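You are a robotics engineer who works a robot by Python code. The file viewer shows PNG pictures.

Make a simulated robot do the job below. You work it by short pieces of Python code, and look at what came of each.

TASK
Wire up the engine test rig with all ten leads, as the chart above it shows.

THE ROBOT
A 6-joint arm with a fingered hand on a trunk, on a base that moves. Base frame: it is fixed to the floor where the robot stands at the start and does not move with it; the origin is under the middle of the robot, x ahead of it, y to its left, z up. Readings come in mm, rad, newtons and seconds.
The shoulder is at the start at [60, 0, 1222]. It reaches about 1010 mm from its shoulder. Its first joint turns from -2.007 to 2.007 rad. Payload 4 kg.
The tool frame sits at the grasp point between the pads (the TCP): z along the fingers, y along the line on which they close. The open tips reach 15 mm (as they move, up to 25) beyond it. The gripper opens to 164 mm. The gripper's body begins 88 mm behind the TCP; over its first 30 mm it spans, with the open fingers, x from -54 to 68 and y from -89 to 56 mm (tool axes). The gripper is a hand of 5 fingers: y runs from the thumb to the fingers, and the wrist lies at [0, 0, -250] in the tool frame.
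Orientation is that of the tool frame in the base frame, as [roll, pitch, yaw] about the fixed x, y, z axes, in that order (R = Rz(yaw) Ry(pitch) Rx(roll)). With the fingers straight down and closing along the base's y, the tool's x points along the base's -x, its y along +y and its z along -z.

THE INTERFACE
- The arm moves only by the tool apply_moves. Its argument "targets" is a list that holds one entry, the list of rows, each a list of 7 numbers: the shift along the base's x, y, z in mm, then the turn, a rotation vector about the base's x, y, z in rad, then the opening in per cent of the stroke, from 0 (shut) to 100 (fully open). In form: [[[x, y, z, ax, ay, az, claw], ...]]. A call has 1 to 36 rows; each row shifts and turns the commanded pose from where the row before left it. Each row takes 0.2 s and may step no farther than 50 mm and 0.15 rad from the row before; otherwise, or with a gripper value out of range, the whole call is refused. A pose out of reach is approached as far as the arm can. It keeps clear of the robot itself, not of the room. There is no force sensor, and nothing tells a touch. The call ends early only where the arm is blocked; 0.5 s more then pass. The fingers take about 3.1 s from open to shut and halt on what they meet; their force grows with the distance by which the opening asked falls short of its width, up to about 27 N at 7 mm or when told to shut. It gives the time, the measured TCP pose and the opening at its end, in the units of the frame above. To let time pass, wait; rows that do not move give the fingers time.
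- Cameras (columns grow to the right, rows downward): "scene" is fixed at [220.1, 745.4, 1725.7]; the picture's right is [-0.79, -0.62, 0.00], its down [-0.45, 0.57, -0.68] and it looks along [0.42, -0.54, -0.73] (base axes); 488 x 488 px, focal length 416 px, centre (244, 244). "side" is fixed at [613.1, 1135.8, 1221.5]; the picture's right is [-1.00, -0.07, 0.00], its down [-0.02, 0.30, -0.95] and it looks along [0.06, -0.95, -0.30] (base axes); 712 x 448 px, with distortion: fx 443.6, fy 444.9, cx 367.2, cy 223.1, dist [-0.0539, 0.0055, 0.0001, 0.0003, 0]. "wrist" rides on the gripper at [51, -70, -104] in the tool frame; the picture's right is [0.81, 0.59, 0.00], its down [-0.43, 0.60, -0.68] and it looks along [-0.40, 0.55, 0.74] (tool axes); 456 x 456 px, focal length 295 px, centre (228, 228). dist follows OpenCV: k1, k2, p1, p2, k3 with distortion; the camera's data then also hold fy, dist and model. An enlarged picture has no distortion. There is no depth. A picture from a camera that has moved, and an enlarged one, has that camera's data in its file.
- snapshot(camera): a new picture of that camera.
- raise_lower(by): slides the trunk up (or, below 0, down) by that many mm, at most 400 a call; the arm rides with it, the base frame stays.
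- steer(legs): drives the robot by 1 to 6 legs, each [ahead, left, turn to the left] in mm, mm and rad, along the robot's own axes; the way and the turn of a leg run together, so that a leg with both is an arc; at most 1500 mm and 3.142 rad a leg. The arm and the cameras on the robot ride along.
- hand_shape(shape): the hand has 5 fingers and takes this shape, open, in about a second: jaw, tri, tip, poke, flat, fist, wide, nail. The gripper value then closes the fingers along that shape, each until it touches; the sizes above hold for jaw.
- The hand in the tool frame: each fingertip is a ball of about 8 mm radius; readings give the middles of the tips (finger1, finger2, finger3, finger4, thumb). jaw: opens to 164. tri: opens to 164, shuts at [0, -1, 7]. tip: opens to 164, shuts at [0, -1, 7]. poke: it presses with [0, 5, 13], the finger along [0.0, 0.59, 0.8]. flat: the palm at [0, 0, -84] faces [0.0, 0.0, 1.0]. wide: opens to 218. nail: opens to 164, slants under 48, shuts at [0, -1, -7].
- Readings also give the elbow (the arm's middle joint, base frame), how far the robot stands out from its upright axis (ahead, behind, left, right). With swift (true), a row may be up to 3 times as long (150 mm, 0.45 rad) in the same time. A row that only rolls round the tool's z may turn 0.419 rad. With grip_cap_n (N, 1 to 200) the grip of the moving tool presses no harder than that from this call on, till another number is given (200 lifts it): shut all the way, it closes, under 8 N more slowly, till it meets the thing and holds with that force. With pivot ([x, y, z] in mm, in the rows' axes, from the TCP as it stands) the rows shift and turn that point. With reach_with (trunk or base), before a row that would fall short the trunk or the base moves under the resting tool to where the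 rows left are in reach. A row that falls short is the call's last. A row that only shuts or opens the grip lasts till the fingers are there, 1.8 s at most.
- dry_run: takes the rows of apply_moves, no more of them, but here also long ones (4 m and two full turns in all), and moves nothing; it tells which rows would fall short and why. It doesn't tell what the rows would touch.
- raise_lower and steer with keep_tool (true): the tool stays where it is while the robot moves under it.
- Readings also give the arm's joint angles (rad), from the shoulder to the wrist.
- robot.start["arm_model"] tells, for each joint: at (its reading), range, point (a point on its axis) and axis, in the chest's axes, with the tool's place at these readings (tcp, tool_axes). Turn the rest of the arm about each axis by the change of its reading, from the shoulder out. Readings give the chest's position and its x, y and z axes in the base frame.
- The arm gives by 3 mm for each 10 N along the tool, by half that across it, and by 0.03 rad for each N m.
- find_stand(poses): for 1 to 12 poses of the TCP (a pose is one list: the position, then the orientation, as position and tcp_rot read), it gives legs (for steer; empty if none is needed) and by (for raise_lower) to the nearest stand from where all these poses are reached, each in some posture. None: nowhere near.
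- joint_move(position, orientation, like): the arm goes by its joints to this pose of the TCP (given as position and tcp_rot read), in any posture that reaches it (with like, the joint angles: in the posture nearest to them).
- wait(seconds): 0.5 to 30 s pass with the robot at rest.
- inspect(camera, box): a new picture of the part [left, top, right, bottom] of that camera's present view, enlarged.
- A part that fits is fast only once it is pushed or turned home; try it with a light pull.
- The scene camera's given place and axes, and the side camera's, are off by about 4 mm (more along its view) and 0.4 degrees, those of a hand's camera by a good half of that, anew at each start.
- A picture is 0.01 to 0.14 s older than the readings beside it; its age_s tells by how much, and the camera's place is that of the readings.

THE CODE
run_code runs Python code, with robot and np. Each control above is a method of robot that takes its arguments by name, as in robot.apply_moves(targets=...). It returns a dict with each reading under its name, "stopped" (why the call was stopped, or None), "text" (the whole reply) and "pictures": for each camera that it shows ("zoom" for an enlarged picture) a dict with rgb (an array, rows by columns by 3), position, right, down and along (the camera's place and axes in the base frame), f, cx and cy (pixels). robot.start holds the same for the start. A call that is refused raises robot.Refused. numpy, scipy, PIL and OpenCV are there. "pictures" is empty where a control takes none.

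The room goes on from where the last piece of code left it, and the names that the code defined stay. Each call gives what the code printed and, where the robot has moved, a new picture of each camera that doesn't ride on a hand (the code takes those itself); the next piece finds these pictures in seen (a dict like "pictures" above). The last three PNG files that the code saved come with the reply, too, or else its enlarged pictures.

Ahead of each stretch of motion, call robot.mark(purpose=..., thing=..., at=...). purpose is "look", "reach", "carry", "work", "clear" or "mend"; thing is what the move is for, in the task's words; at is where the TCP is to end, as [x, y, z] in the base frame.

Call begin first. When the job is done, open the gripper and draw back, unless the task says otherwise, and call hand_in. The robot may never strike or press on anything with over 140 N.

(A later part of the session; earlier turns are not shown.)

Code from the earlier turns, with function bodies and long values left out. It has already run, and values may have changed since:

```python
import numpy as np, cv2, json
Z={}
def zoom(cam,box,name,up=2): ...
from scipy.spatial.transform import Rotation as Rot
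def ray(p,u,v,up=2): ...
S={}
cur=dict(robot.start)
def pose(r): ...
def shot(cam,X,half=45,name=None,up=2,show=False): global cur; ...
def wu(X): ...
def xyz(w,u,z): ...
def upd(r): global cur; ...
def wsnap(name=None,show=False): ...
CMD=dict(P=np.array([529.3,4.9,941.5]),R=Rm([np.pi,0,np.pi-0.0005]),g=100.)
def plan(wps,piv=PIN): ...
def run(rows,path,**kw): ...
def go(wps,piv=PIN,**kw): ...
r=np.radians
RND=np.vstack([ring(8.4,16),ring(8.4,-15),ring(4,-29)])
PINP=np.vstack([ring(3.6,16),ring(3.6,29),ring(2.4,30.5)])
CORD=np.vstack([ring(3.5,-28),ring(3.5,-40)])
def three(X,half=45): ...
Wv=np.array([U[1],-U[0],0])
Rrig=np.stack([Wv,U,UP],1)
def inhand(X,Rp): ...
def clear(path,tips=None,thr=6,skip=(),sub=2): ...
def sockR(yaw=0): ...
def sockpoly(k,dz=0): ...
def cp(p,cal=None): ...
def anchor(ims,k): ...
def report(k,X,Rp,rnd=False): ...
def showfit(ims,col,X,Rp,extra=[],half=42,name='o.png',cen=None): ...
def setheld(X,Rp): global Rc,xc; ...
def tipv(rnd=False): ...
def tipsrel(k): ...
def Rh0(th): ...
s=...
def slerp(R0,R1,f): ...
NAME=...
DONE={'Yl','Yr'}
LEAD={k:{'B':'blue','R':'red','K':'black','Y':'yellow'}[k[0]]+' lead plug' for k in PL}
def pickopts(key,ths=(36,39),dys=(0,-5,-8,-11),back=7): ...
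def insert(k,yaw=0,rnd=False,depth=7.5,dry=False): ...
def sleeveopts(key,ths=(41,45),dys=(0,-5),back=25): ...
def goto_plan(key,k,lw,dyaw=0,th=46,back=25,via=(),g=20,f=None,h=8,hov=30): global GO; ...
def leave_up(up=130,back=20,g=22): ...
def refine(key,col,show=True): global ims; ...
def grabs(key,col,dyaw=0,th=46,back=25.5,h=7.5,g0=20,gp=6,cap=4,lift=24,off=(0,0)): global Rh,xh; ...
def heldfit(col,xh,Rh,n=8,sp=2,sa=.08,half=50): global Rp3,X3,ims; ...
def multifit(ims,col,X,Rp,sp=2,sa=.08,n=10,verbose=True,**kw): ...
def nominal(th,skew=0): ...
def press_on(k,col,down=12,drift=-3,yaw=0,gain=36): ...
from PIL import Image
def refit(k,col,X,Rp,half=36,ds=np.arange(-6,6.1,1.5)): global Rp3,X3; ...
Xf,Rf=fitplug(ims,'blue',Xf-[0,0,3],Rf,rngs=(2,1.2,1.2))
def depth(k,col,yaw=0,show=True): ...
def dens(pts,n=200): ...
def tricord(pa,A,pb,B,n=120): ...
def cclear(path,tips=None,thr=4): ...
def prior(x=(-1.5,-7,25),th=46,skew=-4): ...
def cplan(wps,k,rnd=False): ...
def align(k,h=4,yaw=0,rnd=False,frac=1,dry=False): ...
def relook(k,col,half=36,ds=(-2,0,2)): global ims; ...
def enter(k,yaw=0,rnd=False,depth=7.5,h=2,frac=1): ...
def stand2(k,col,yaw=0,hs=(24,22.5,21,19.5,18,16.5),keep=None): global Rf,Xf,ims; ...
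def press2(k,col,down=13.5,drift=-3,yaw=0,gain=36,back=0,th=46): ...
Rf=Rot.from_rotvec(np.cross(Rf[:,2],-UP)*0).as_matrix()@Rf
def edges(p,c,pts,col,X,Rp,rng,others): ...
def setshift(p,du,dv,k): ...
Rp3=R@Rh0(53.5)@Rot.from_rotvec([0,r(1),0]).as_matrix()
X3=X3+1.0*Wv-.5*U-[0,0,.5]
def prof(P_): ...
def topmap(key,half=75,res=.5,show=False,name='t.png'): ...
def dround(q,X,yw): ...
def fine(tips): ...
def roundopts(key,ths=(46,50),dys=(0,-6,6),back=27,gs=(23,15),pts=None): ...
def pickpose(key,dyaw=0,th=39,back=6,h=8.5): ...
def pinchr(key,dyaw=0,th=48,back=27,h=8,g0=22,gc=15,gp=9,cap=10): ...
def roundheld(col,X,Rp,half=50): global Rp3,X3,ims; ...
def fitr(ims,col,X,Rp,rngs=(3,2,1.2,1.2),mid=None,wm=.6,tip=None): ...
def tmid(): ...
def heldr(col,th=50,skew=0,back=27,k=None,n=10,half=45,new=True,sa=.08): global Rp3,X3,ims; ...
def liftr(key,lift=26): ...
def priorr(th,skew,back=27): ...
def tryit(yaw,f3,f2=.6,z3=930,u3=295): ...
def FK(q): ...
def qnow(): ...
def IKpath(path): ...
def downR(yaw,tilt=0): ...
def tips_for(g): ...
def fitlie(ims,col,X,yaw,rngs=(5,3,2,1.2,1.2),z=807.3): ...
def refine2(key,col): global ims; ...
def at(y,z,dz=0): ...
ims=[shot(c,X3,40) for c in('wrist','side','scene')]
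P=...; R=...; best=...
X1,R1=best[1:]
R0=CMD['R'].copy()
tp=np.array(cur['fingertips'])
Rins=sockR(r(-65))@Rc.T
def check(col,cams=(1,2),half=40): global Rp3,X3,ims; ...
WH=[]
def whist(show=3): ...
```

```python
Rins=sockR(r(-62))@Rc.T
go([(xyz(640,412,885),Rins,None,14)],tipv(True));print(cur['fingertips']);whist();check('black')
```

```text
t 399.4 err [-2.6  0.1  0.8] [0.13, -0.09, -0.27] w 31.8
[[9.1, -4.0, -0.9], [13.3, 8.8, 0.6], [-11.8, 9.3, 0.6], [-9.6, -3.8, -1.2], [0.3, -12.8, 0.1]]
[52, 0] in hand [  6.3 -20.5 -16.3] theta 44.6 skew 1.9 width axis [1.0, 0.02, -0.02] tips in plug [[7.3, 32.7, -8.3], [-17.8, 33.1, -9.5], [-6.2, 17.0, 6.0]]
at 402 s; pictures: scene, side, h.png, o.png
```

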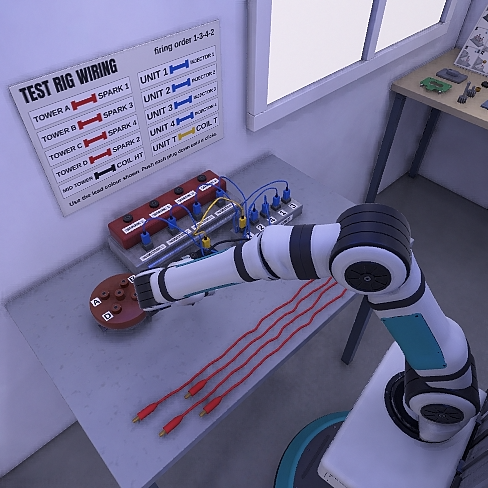

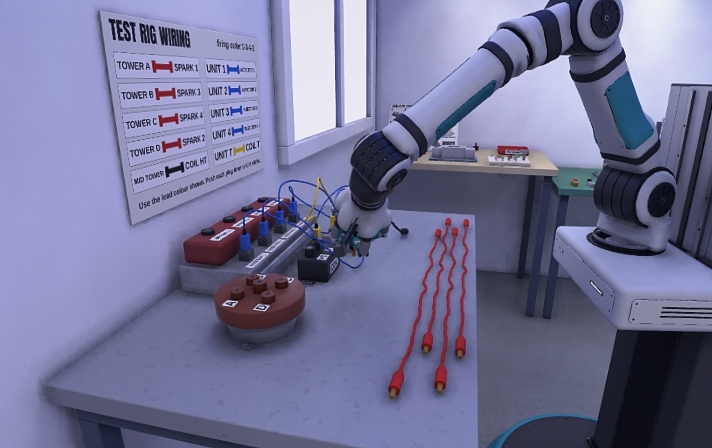

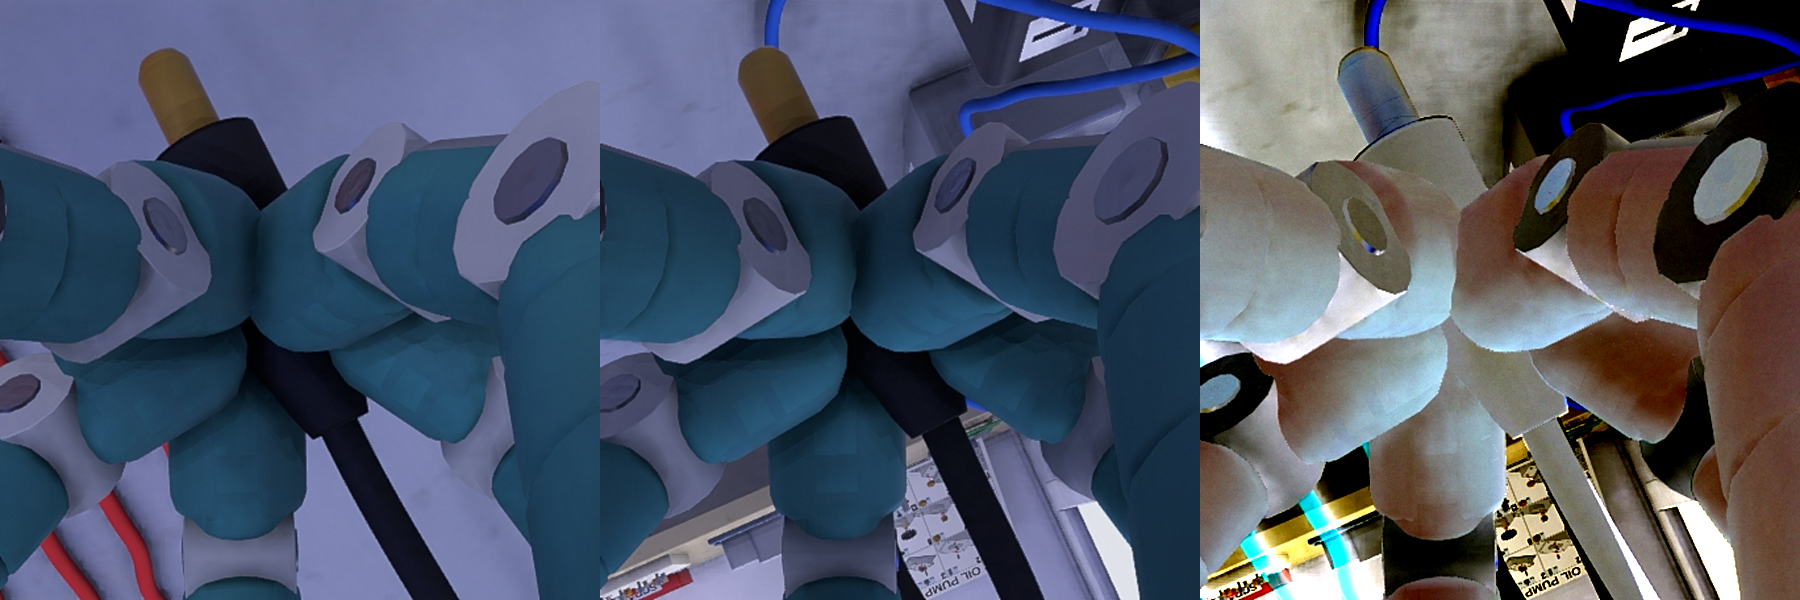

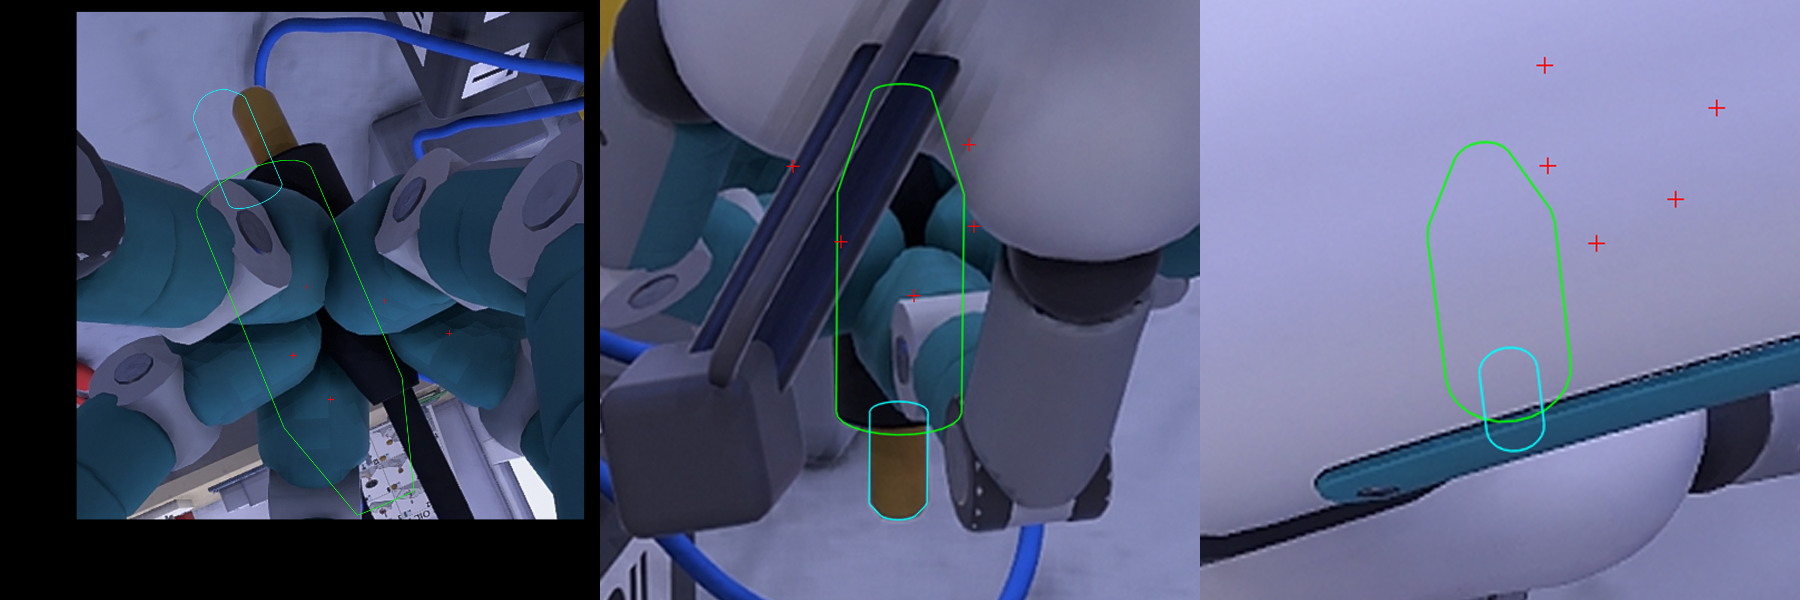

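```python
P,R=pose(cur);setheld(P+R@np.array([.3,-3.5,16.3]),R@Rh0(46));Rins=sockR(r(-20))@Rc.T
rows,path=cplan([(xyz(722,378,898),slerp(CMD['R'],Rins,.85),None,20),(S['HT']+[0,0,12],Rins,None,12)],'HT',True);print(np.degrees(IKpath(path)[::2,3:]).round(0).tolist())
run(rows,path);whist()
def lookr(k,col,half=36,ds=(-3,-1.5,0,1.5,3),wm=.5):
    global ims,X3,Rp3
    P,R=pose(cur);X=CMD['P']+CMD['R']@xc;Rp=CMD['R']@Rc;cen=S[k]+[0,0,22];ims=three(cen,50);anchor(ims,k)
    if 'shift' not in ims[0]: ims[0]['shift']=2.0*cp(ims[0])['down']
    c=cp(ims[0]);d=X-c['position'];d/=np.linalg.norm(d);best=None
    for s in ds:
        X1,R1,sc=fitr(ims,col,X+s*d,Rp,rngs=(4,3,2,1.2,1.2));print(sc,wu(X1+30.5*R1[:,2]-S[k]),end=' | ')
        if best is None or sum(sc)>best[0]: best=(sum(sc),X1,R1)
    X3,Rp3=best[1:3];y=np.cross(Rp3[:,2],R[:,0]);y/=np.linalg.norm(y);Rp3=np.stack([np.cross(y,Rp3[:,2]),y,Rp3[:,2]],1);print()
    showfit(ims,col,X3,Rp3,[sockpoly(k)],half=half,cen=cen);inhand(X3,Rp3);report(k,X3,Rp3,True)
lookr('HT','black')
```

```text
9 rows; path {} {'Y/f3': (-6.0, 8)} | home {}
every row is in reach
[[-53.0, 62.0, 115.0], [-60.0, 49.0, 107.0], [-66.0, 35.0, 98.0], [-68.0, 31.0, 97.0], [-71.0, 26.0, 95.0]]
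t 407.1 err [-3.1  0.   0.1] [0.46, 0.2, -0.04] w 29.9
wrist [-0.7 -2.8] 0.21; side [-0.1  0. ] 0.2; scene no socket; 
[50, 53, 2] [0.3 1.5 8.2] | [50, 53, 3] [0.3 1.4 8.2] | [50, 52, 2] [0.3 1.5 8.2] | [50, 53, 3] [0.3 1.5 8.2] | [50, 53, 3] [0.3 1.4 8.2] | 
in hand [-1.3 -3.7 20.6] theta 48.2 skew 3.5 width axis [1.0, 0.04, -0.04] tips in plug [[16.4, -5.7, -20.3], [-9.5, -5.4, -22.4], [1.7, -19.8, -7.0]]
tip-socket (w,u,z) [0.3 1.4 8.2] lean w,u deg [-1.1  4.3]
at 408 s; pictures: scene, side, h.png, o.png
```

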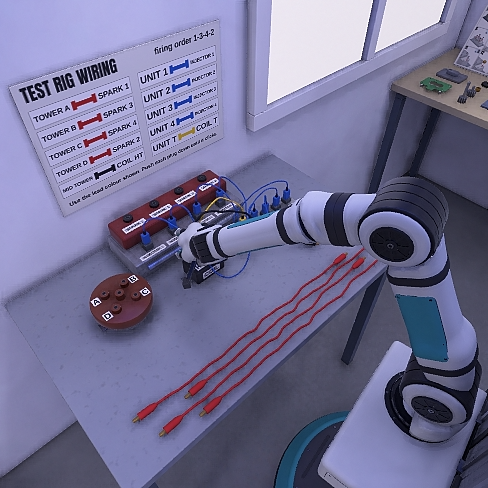

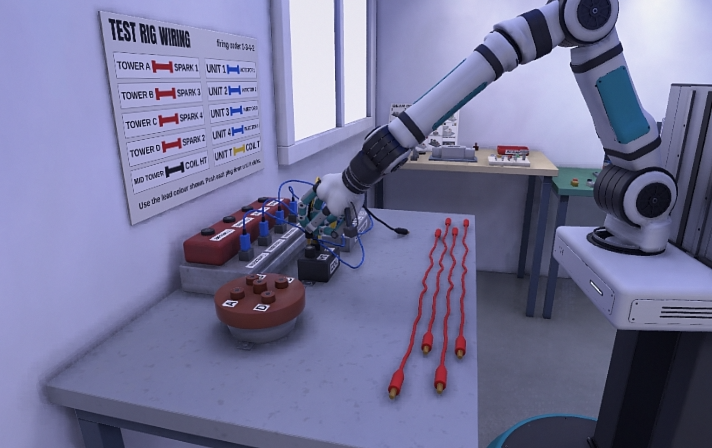

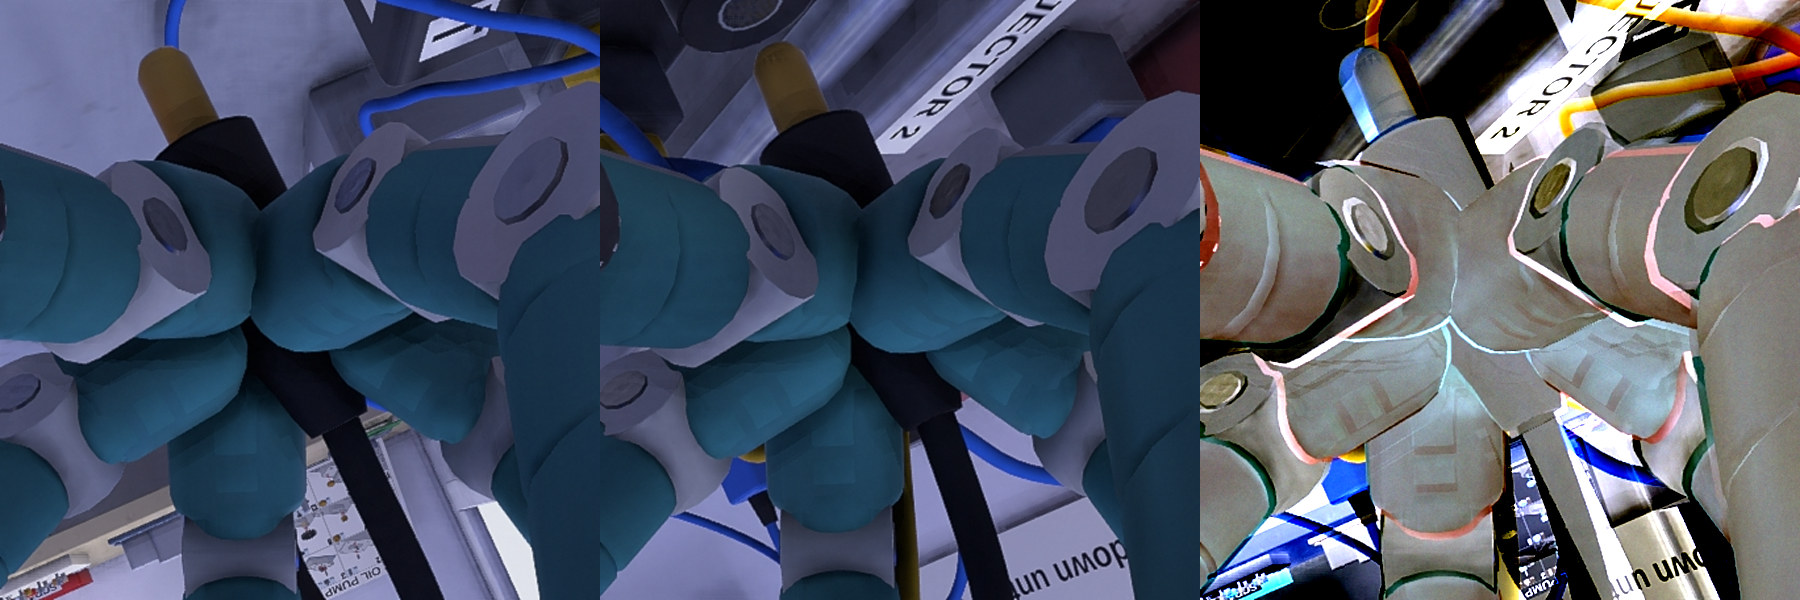

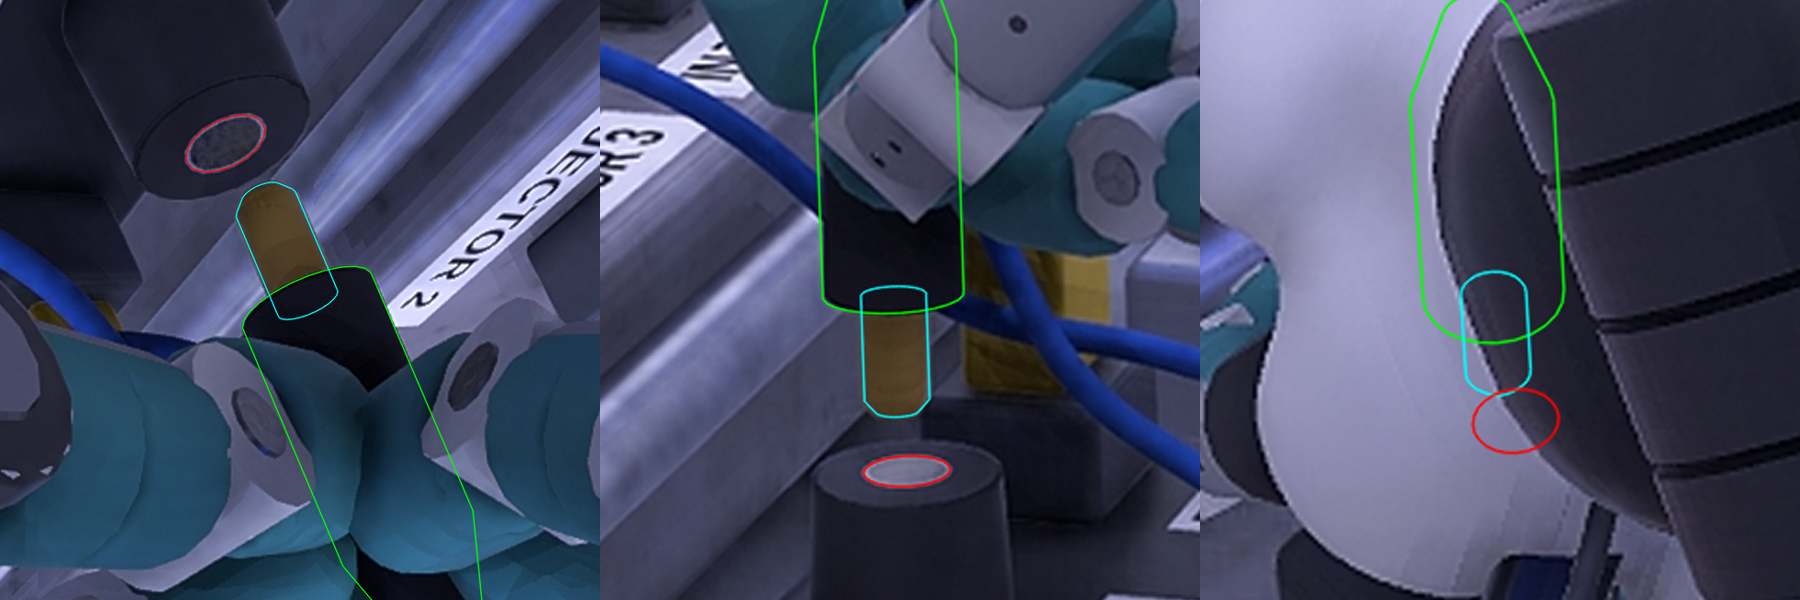

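```python
def standr(k,col,deps=(2,4,6,8,10,12,14.5),half=36):
    global Xf,Rf,ims
    old=ims[0].get('shift',None);cen=S[k]+[0,0,16];ims=three(cen,50)
    if old is not None: ims[0]['shift']=old
    best=None
    for d in deps:
        X1,R1,sc=fitr(ims,col,S[k]+[0,0,30.5-d],sockR(),rngs=(2,1.5,1.2,1.2))
        cs=[cp(p) for p in ims];sc=[len(edges(p,c,RND,col,X1,R1,.5,[PINP,CORD])) for p,c in zip(ims,cs)]
        if best is None or sum(sc)>best[0]: best=(sum(sc),X1,R1,sc)
    Xf,Rf=best[1:3];print(best[3],end=' ');report(k,Xf,Rf,True);showfit(ims,col,Xf,Rf,[sockpoly(k)],half=half,cen=cen);tipsrel(k);print(cur['fingertips'])
robot.mark(purpose='work',thing='push plug into '+NAME['HT'],at=(S['HT']+[0,0,30]).round(0).tolist())
enter('HT',rnd=True,depth=7,h=2.5,frac=.8);whist();standr('HT','black')
```

```text
clear {}
t 409.4 err [-2.7 -0.5 -0.3] [0.15, 0.17, -0.11] w 25.3
[10, 6, 7] tip-socket (w,u,z) [-2.7  4.7 -7.9] lean w,u deg [-0.6  6.5] 
tips rel [[-3.6, 22.5, 30.9], [7.6, 11.4, 46.8], [-0.5, -10.0, 48.5], [-17.8, -14.3, 31.1], [-19.4, 7.2, 19.0]]
[[19.0, -5.2, 5.9], [11.6, 15.9, 6.1], [-11.4, 16.1, 5.5], [-20.4, -7.1, 6.5], [-0.1, -21.2, 7.4]]
at 411 s; pictures: scene, side, h.png, o.png
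```

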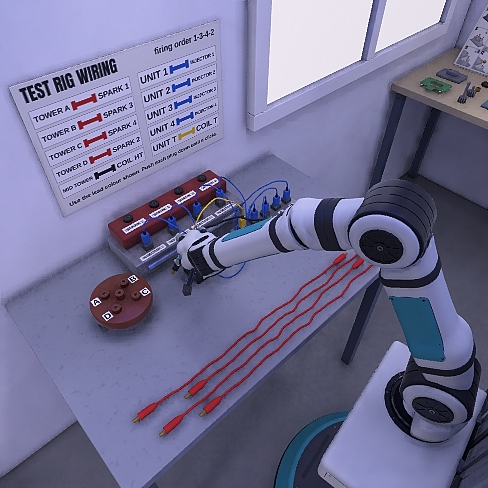

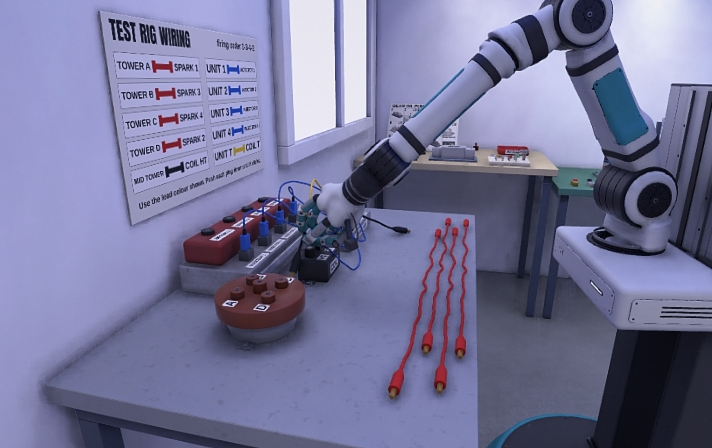

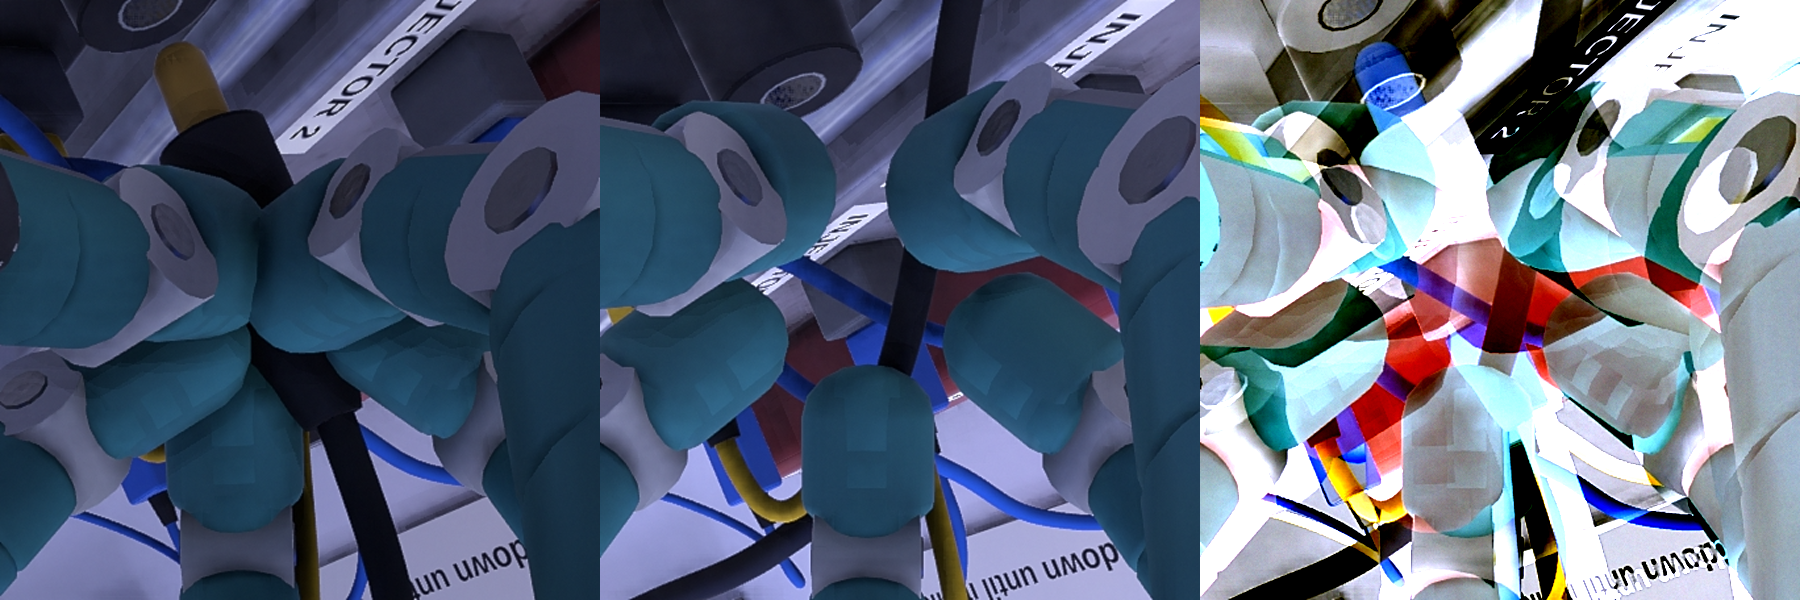

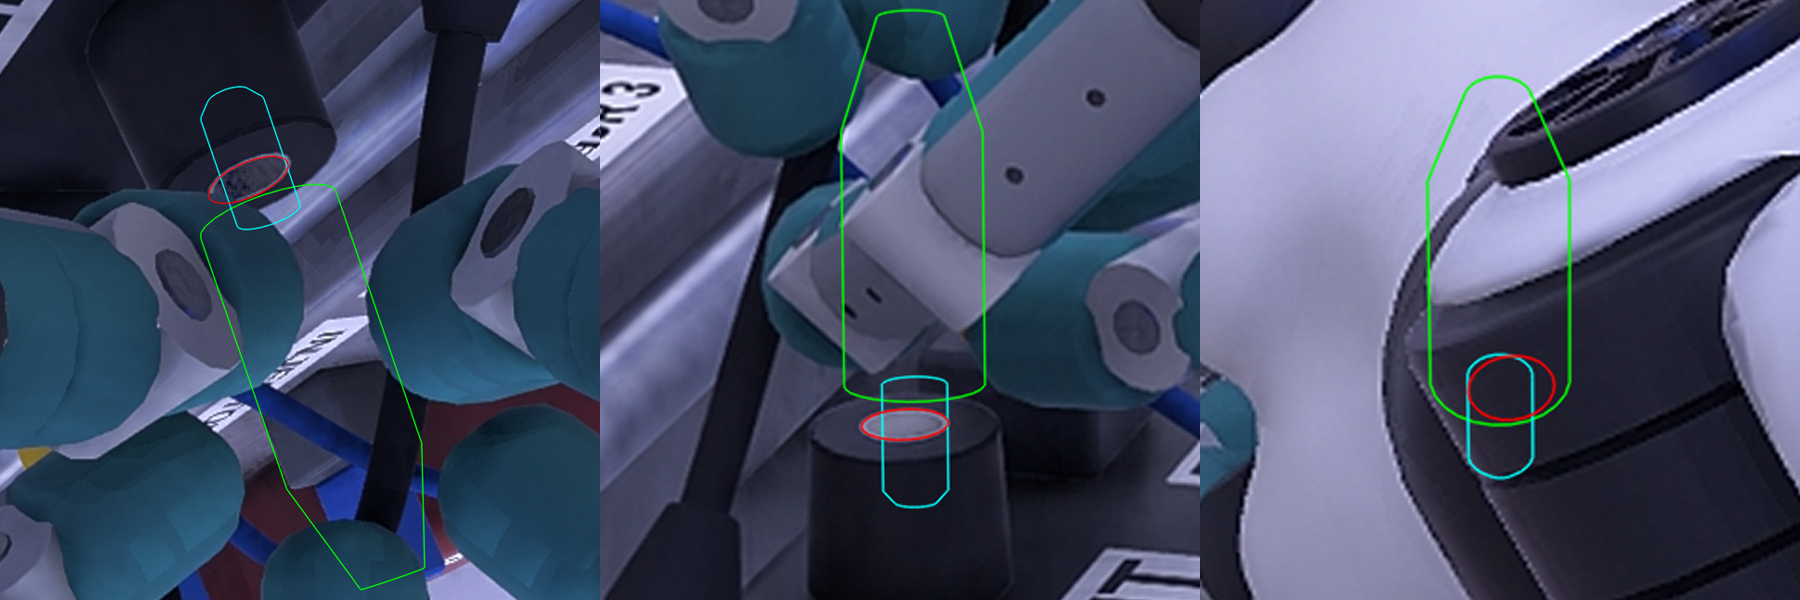

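```python
DONE.discard('Kl');zoom('side',[250,165,430,300],'z1',up=2);zoom('scene',[140,170,320,330],'z2',up=2);wsnap('z3',True);
```

```text
at 411 s; pictures: z1.png, z2.png, z3.png
```

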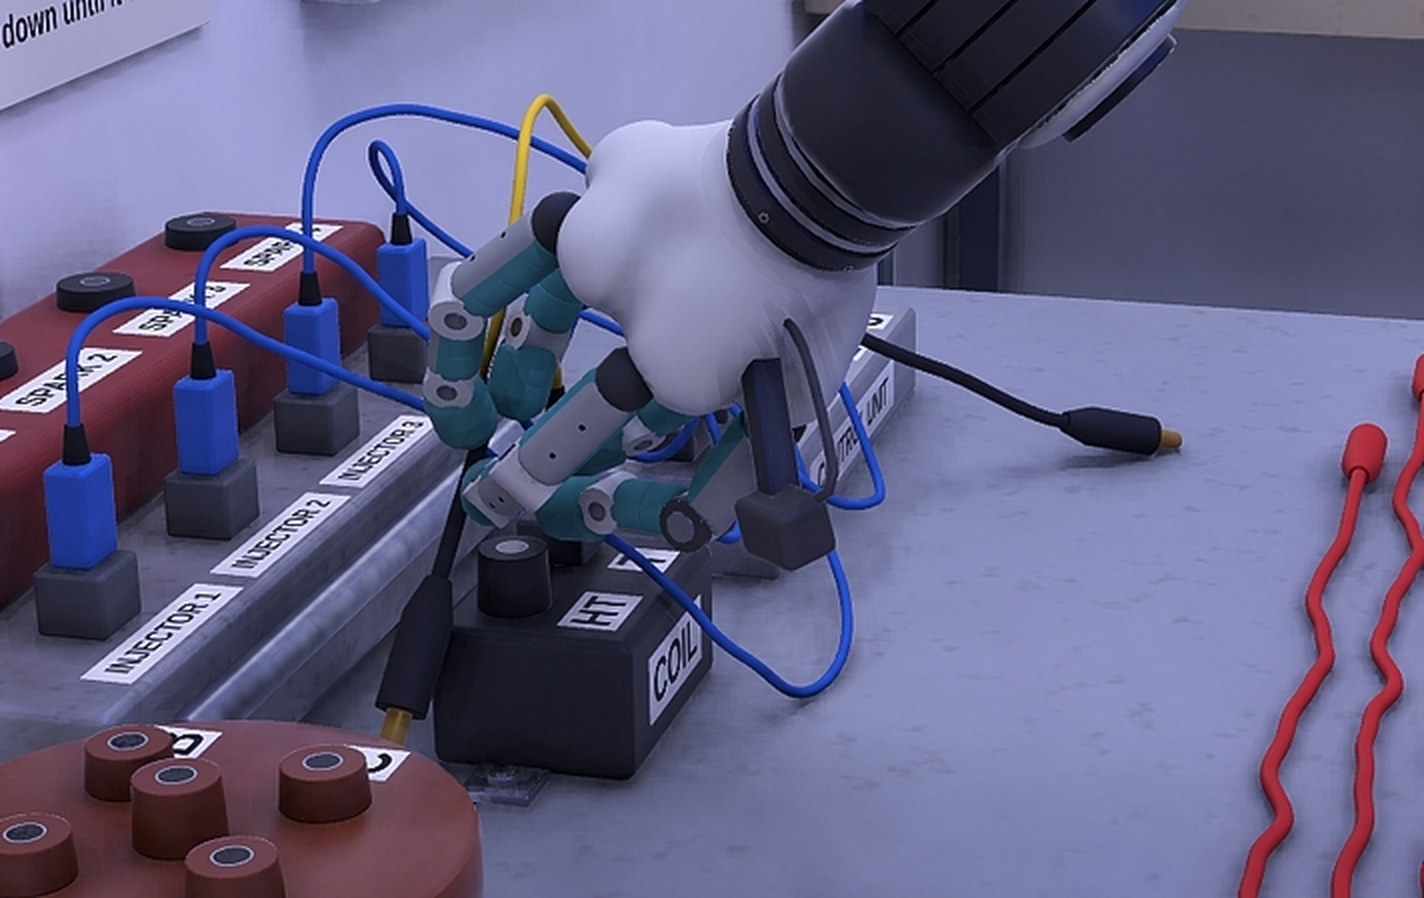

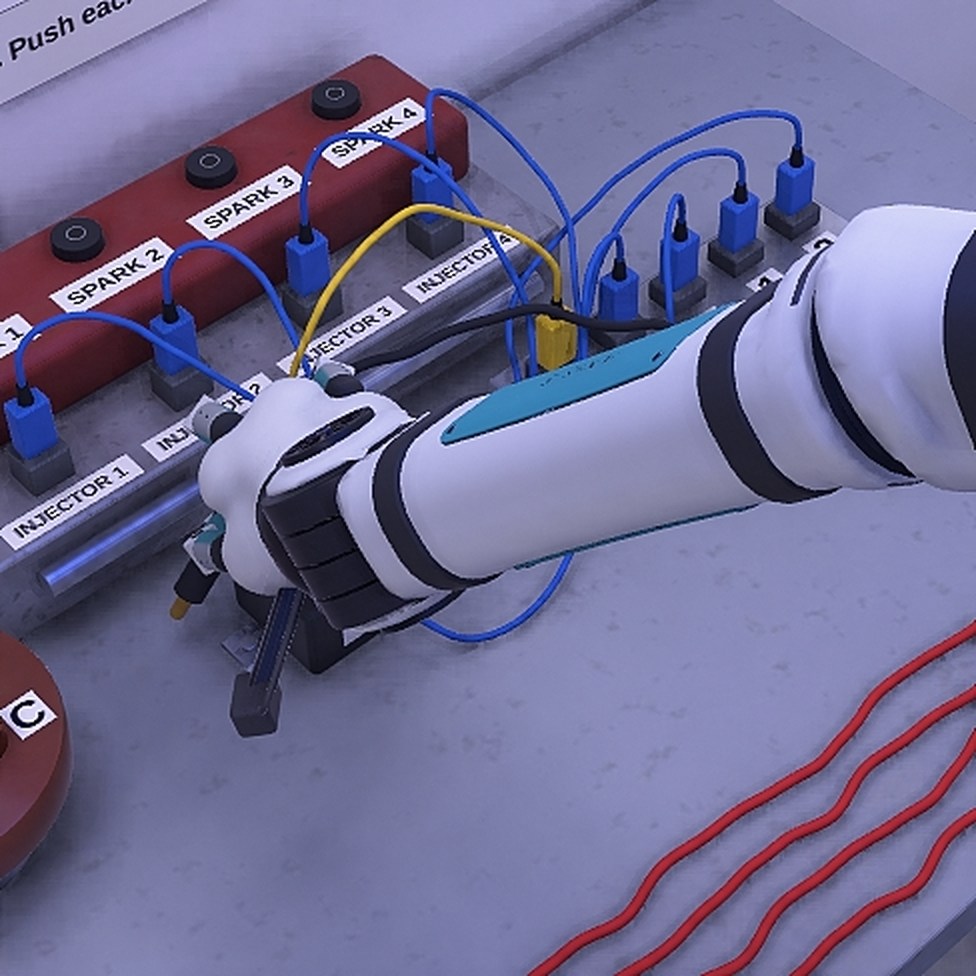

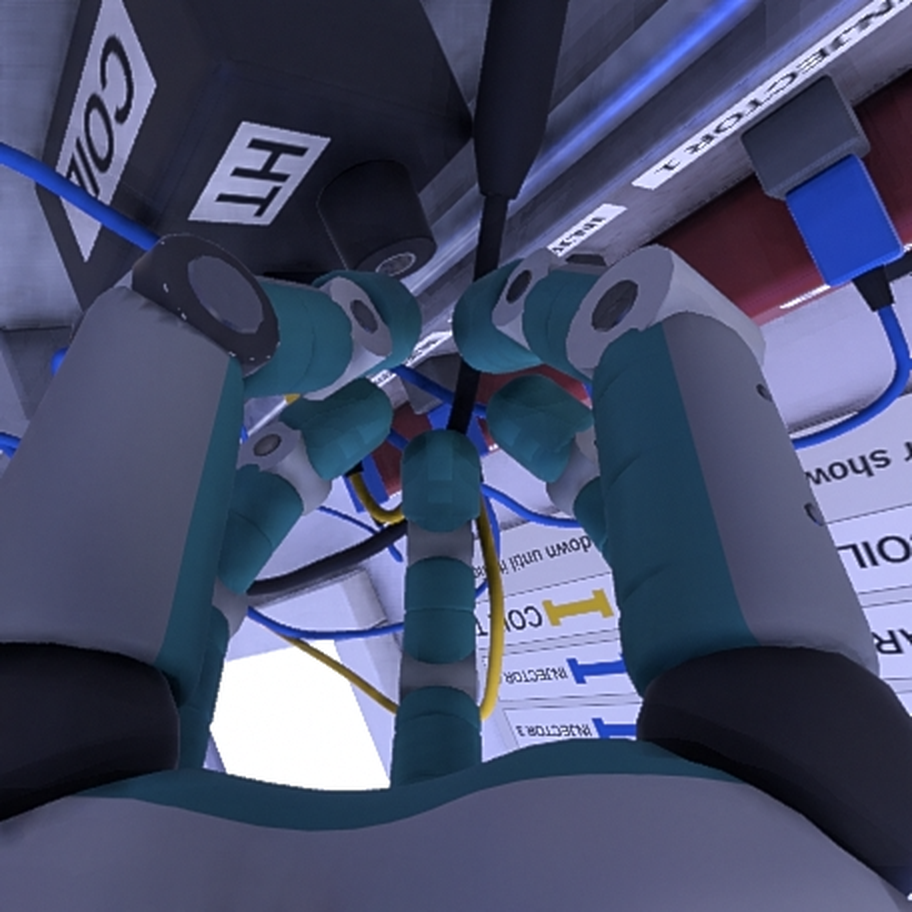

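```python
for k,c in(('z1','side'),('z2','scene')): Z[k]['cam']=c
def tri2(pa,ua,pb,ub):
    oa,da=ray(cp(pa),*ua,2);ob,db=ray(cp(pb),*ub,2);t=np.linalg.lstsq(np.stack([da,-db],1),ob-oa,rcond=None)[0];return (oa+t[0]*da+ob+t[1]*db)/2
f=tri2(Z['z1'],(400,708),Z['z2'],(185,596));e=tri2(Z['z1'],(438,578),Z['z3'],(498,192));print(wu(f),wu(e),np.linalg.norm(f-e))
def frame(a,x0=None):
    a=a/np.linalg.norm(a);y=np.cross(a,Wv if x0 is None else x0);y/=np.linalg.norm(y);return np.stack([np.cross(y,a),y,a],1)
a=(f-e)/np.linalg.norm(f-e);ims=three(f-20*a,50);ims[0]['shift']=2*cp(ims[0])['down']
Xh,Rhh,sc=fitr(ims,'black',f-16*a,frame(a),rngs=(4,3,2,1.2,1.2));print(sc,wu(Xh),(Rrig.T@Rhh[:,2]).round(2).tolist());showfit(ims,'black',Xh,Rhh,half=50)
```

```text
[771.6 412.8 833.3] [767.7 384.5 865.1] 42.74285191241612
[86, 89, 70] [771.7 399.5 843. ] [0.08, 0.63, -0.77]
at 411 s; pictures: o.png
```

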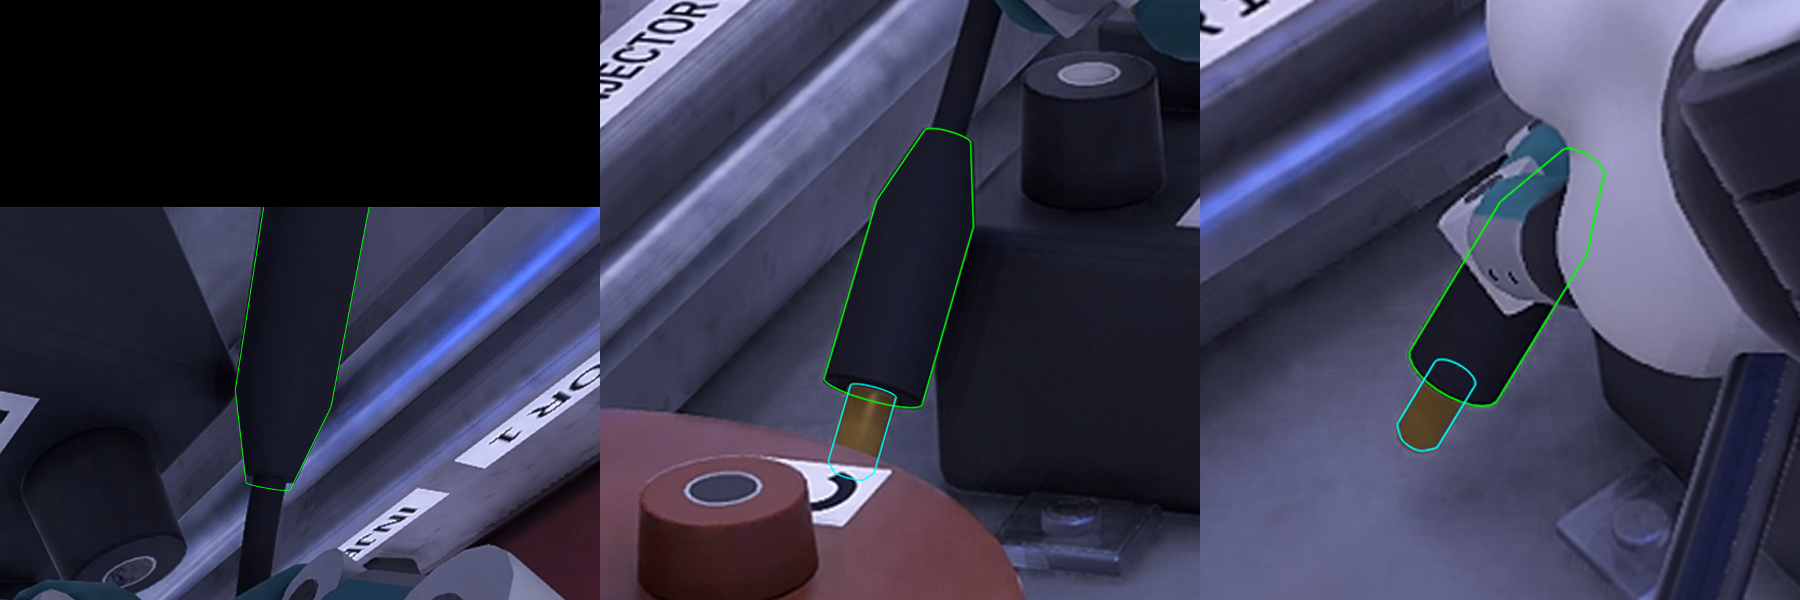

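```python
import inspect as _i
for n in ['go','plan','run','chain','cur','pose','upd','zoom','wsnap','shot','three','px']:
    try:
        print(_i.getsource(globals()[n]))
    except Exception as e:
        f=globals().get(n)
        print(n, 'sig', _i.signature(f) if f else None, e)
from PIL import Image
for c in ['scene','side','wrist']:
    s=robot.snapshot(camera=c)
    im=s['pictures'][c]['rgb']
    Image.fromarray(im).resize((im.shape[1]*2,im.shape[0]*2),Image.LANCZOS).save(f'now_{c}.png')
print(s['text'])
```

```text
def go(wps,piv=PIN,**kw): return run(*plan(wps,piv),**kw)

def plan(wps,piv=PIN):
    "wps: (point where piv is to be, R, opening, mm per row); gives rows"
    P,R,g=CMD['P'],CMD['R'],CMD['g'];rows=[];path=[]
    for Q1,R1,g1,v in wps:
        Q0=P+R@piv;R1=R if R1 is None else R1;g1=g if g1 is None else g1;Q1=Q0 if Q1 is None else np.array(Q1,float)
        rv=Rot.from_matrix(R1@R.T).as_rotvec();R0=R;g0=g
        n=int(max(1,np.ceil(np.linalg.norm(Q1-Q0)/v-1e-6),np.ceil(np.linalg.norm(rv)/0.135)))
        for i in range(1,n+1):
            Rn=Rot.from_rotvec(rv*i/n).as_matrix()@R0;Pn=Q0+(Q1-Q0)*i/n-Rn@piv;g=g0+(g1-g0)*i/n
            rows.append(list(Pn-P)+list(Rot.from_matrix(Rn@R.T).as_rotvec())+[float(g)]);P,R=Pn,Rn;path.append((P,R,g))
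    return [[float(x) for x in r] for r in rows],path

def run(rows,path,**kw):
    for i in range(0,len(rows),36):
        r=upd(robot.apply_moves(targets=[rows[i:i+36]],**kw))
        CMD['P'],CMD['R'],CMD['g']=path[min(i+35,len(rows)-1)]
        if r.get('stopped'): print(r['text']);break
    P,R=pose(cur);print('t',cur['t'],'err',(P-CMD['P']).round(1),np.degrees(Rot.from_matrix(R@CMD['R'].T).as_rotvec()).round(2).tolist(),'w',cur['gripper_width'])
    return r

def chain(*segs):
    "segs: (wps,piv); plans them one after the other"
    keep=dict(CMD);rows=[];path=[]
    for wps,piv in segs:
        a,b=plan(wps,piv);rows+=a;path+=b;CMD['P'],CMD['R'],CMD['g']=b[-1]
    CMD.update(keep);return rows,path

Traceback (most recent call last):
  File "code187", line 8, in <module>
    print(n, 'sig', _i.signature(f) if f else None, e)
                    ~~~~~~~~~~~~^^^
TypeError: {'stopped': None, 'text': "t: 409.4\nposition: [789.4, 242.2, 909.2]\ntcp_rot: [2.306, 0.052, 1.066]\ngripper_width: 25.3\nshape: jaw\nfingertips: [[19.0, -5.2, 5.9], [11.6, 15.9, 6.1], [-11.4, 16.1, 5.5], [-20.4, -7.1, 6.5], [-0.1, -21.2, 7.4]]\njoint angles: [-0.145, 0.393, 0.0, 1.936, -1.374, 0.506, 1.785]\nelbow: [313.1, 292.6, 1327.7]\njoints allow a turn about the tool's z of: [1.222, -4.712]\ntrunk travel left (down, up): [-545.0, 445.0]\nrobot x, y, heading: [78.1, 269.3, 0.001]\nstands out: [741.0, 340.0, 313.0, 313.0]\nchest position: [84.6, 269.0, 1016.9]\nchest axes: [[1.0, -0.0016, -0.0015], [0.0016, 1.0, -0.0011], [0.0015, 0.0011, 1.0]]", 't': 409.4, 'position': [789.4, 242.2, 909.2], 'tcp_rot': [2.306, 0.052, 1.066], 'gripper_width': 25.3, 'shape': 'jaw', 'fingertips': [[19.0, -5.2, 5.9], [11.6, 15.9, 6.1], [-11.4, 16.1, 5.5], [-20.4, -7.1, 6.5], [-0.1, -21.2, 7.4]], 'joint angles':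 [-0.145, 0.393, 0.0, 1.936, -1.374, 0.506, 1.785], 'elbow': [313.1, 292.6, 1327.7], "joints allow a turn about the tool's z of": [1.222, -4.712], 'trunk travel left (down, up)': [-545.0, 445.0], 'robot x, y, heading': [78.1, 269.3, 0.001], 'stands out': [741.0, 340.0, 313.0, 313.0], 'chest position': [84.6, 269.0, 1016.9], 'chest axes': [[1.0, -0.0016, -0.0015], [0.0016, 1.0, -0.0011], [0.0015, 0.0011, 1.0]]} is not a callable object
at 411 s; pictures: none, as the robot has not moved
```

```python
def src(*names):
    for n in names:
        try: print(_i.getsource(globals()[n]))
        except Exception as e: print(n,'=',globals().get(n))
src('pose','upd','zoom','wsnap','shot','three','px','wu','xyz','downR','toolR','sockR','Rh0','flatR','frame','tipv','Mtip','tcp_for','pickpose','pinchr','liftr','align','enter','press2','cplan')
from PIL import Image
for c in ['scene','side','wrist']:
    s=robot.snapshot(camera=c)
    im=s['pictures'][c]['rgb']
    Image.fromarray(im).resize((im.shape[1]*2,im.shape[0]*2),Image.LANCZOS).save(f'now_{c}.png')
```

```text
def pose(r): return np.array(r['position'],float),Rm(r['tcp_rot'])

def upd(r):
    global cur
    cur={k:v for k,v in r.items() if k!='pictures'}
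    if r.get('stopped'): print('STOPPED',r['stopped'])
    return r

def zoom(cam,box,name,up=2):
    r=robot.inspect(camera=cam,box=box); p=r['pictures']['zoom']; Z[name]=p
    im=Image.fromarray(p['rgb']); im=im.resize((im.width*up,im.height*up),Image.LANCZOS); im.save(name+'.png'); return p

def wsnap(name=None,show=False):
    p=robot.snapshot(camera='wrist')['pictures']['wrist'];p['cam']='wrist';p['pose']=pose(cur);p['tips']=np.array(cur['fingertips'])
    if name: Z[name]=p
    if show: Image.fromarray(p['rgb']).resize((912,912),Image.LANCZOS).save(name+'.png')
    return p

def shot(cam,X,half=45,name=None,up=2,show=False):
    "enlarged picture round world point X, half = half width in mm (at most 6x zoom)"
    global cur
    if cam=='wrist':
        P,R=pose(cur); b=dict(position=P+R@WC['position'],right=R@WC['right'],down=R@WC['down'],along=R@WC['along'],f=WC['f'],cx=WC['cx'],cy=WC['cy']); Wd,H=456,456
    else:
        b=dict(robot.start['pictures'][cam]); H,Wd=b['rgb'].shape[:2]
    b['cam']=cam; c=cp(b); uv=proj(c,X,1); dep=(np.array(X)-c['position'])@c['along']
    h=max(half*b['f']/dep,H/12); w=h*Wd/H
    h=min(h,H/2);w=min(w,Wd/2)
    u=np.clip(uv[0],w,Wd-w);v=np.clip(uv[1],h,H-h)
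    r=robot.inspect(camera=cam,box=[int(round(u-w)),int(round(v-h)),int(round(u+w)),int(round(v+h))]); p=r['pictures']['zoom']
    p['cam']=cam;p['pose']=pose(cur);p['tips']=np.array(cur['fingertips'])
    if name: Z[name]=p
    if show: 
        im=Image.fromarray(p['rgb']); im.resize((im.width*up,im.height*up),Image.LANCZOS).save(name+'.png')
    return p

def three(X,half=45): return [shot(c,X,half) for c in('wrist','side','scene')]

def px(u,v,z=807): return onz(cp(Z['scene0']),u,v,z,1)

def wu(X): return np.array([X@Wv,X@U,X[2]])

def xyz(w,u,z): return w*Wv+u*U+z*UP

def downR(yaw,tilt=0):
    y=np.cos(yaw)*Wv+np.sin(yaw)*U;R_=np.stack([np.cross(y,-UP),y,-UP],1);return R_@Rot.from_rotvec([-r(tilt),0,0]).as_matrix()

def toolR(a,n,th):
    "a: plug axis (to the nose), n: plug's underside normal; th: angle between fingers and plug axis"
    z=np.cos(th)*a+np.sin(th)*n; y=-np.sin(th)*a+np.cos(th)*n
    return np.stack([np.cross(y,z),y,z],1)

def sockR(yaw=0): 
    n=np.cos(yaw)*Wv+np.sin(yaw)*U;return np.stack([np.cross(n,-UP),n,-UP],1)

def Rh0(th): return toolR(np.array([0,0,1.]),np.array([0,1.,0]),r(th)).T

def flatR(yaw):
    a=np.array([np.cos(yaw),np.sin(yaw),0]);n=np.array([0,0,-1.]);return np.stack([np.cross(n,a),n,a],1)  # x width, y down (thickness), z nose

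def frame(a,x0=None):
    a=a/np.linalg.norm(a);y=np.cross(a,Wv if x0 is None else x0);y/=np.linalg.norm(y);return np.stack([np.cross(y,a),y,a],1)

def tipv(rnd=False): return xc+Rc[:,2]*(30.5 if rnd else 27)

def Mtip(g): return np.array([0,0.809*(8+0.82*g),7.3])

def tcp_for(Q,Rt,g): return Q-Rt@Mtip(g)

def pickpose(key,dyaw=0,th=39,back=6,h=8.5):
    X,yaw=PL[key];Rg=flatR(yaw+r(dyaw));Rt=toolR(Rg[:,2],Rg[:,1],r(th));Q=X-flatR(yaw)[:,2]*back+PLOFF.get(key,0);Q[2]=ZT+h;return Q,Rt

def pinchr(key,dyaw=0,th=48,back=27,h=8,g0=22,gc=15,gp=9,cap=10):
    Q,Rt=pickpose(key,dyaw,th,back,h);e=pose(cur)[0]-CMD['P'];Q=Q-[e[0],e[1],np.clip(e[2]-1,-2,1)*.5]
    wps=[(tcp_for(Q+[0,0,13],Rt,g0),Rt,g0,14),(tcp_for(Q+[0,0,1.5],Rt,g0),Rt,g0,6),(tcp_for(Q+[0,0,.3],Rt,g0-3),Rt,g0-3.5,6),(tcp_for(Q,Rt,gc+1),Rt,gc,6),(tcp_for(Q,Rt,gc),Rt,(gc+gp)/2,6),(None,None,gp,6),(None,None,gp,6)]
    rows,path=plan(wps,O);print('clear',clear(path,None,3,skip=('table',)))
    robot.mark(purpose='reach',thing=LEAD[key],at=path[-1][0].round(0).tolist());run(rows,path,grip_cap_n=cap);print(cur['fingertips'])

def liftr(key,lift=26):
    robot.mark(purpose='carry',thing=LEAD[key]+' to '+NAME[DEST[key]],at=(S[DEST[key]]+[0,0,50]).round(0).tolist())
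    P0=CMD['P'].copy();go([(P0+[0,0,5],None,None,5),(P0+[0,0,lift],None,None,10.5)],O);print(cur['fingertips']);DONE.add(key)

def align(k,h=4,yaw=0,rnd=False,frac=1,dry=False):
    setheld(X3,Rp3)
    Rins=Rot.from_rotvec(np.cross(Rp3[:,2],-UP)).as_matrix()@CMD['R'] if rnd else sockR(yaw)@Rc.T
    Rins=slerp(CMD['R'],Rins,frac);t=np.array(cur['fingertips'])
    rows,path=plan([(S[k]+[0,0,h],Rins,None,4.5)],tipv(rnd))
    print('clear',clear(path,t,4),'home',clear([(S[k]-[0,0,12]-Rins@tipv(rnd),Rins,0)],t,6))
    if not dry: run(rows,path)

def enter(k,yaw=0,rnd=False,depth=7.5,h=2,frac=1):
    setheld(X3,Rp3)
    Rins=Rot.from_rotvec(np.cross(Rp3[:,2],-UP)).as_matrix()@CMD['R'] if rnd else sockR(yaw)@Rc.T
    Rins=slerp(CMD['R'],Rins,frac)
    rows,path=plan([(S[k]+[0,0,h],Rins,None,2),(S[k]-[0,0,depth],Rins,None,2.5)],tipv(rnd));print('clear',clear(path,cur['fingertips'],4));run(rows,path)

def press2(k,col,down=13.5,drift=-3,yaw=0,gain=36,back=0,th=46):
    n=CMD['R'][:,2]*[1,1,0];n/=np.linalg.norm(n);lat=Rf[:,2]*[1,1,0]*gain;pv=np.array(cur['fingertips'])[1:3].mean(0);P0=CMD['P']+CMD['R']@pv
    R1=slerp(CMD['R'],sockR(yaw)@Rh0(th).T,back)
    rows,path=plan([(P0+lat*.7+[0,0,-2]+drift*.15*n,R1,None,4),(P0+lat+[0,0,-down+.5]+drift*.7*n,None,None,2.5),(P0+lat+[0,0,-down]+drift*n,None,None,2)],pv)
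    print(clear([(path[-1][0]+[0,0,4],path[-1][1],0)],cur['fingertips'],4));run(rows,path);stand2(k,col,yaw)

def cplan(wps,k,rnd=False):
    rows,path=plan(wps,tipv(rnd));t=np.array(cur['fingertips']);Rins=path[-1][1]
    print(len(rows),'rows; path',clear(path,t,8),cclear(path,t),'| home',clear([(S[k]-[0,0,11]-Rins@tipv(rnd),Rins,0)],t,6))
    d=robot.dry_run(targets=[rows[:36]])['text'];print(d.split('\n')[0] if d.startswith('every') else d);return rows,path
at 411 s; pictures: now_scene.png, now_side.png, now_wrist.png
```

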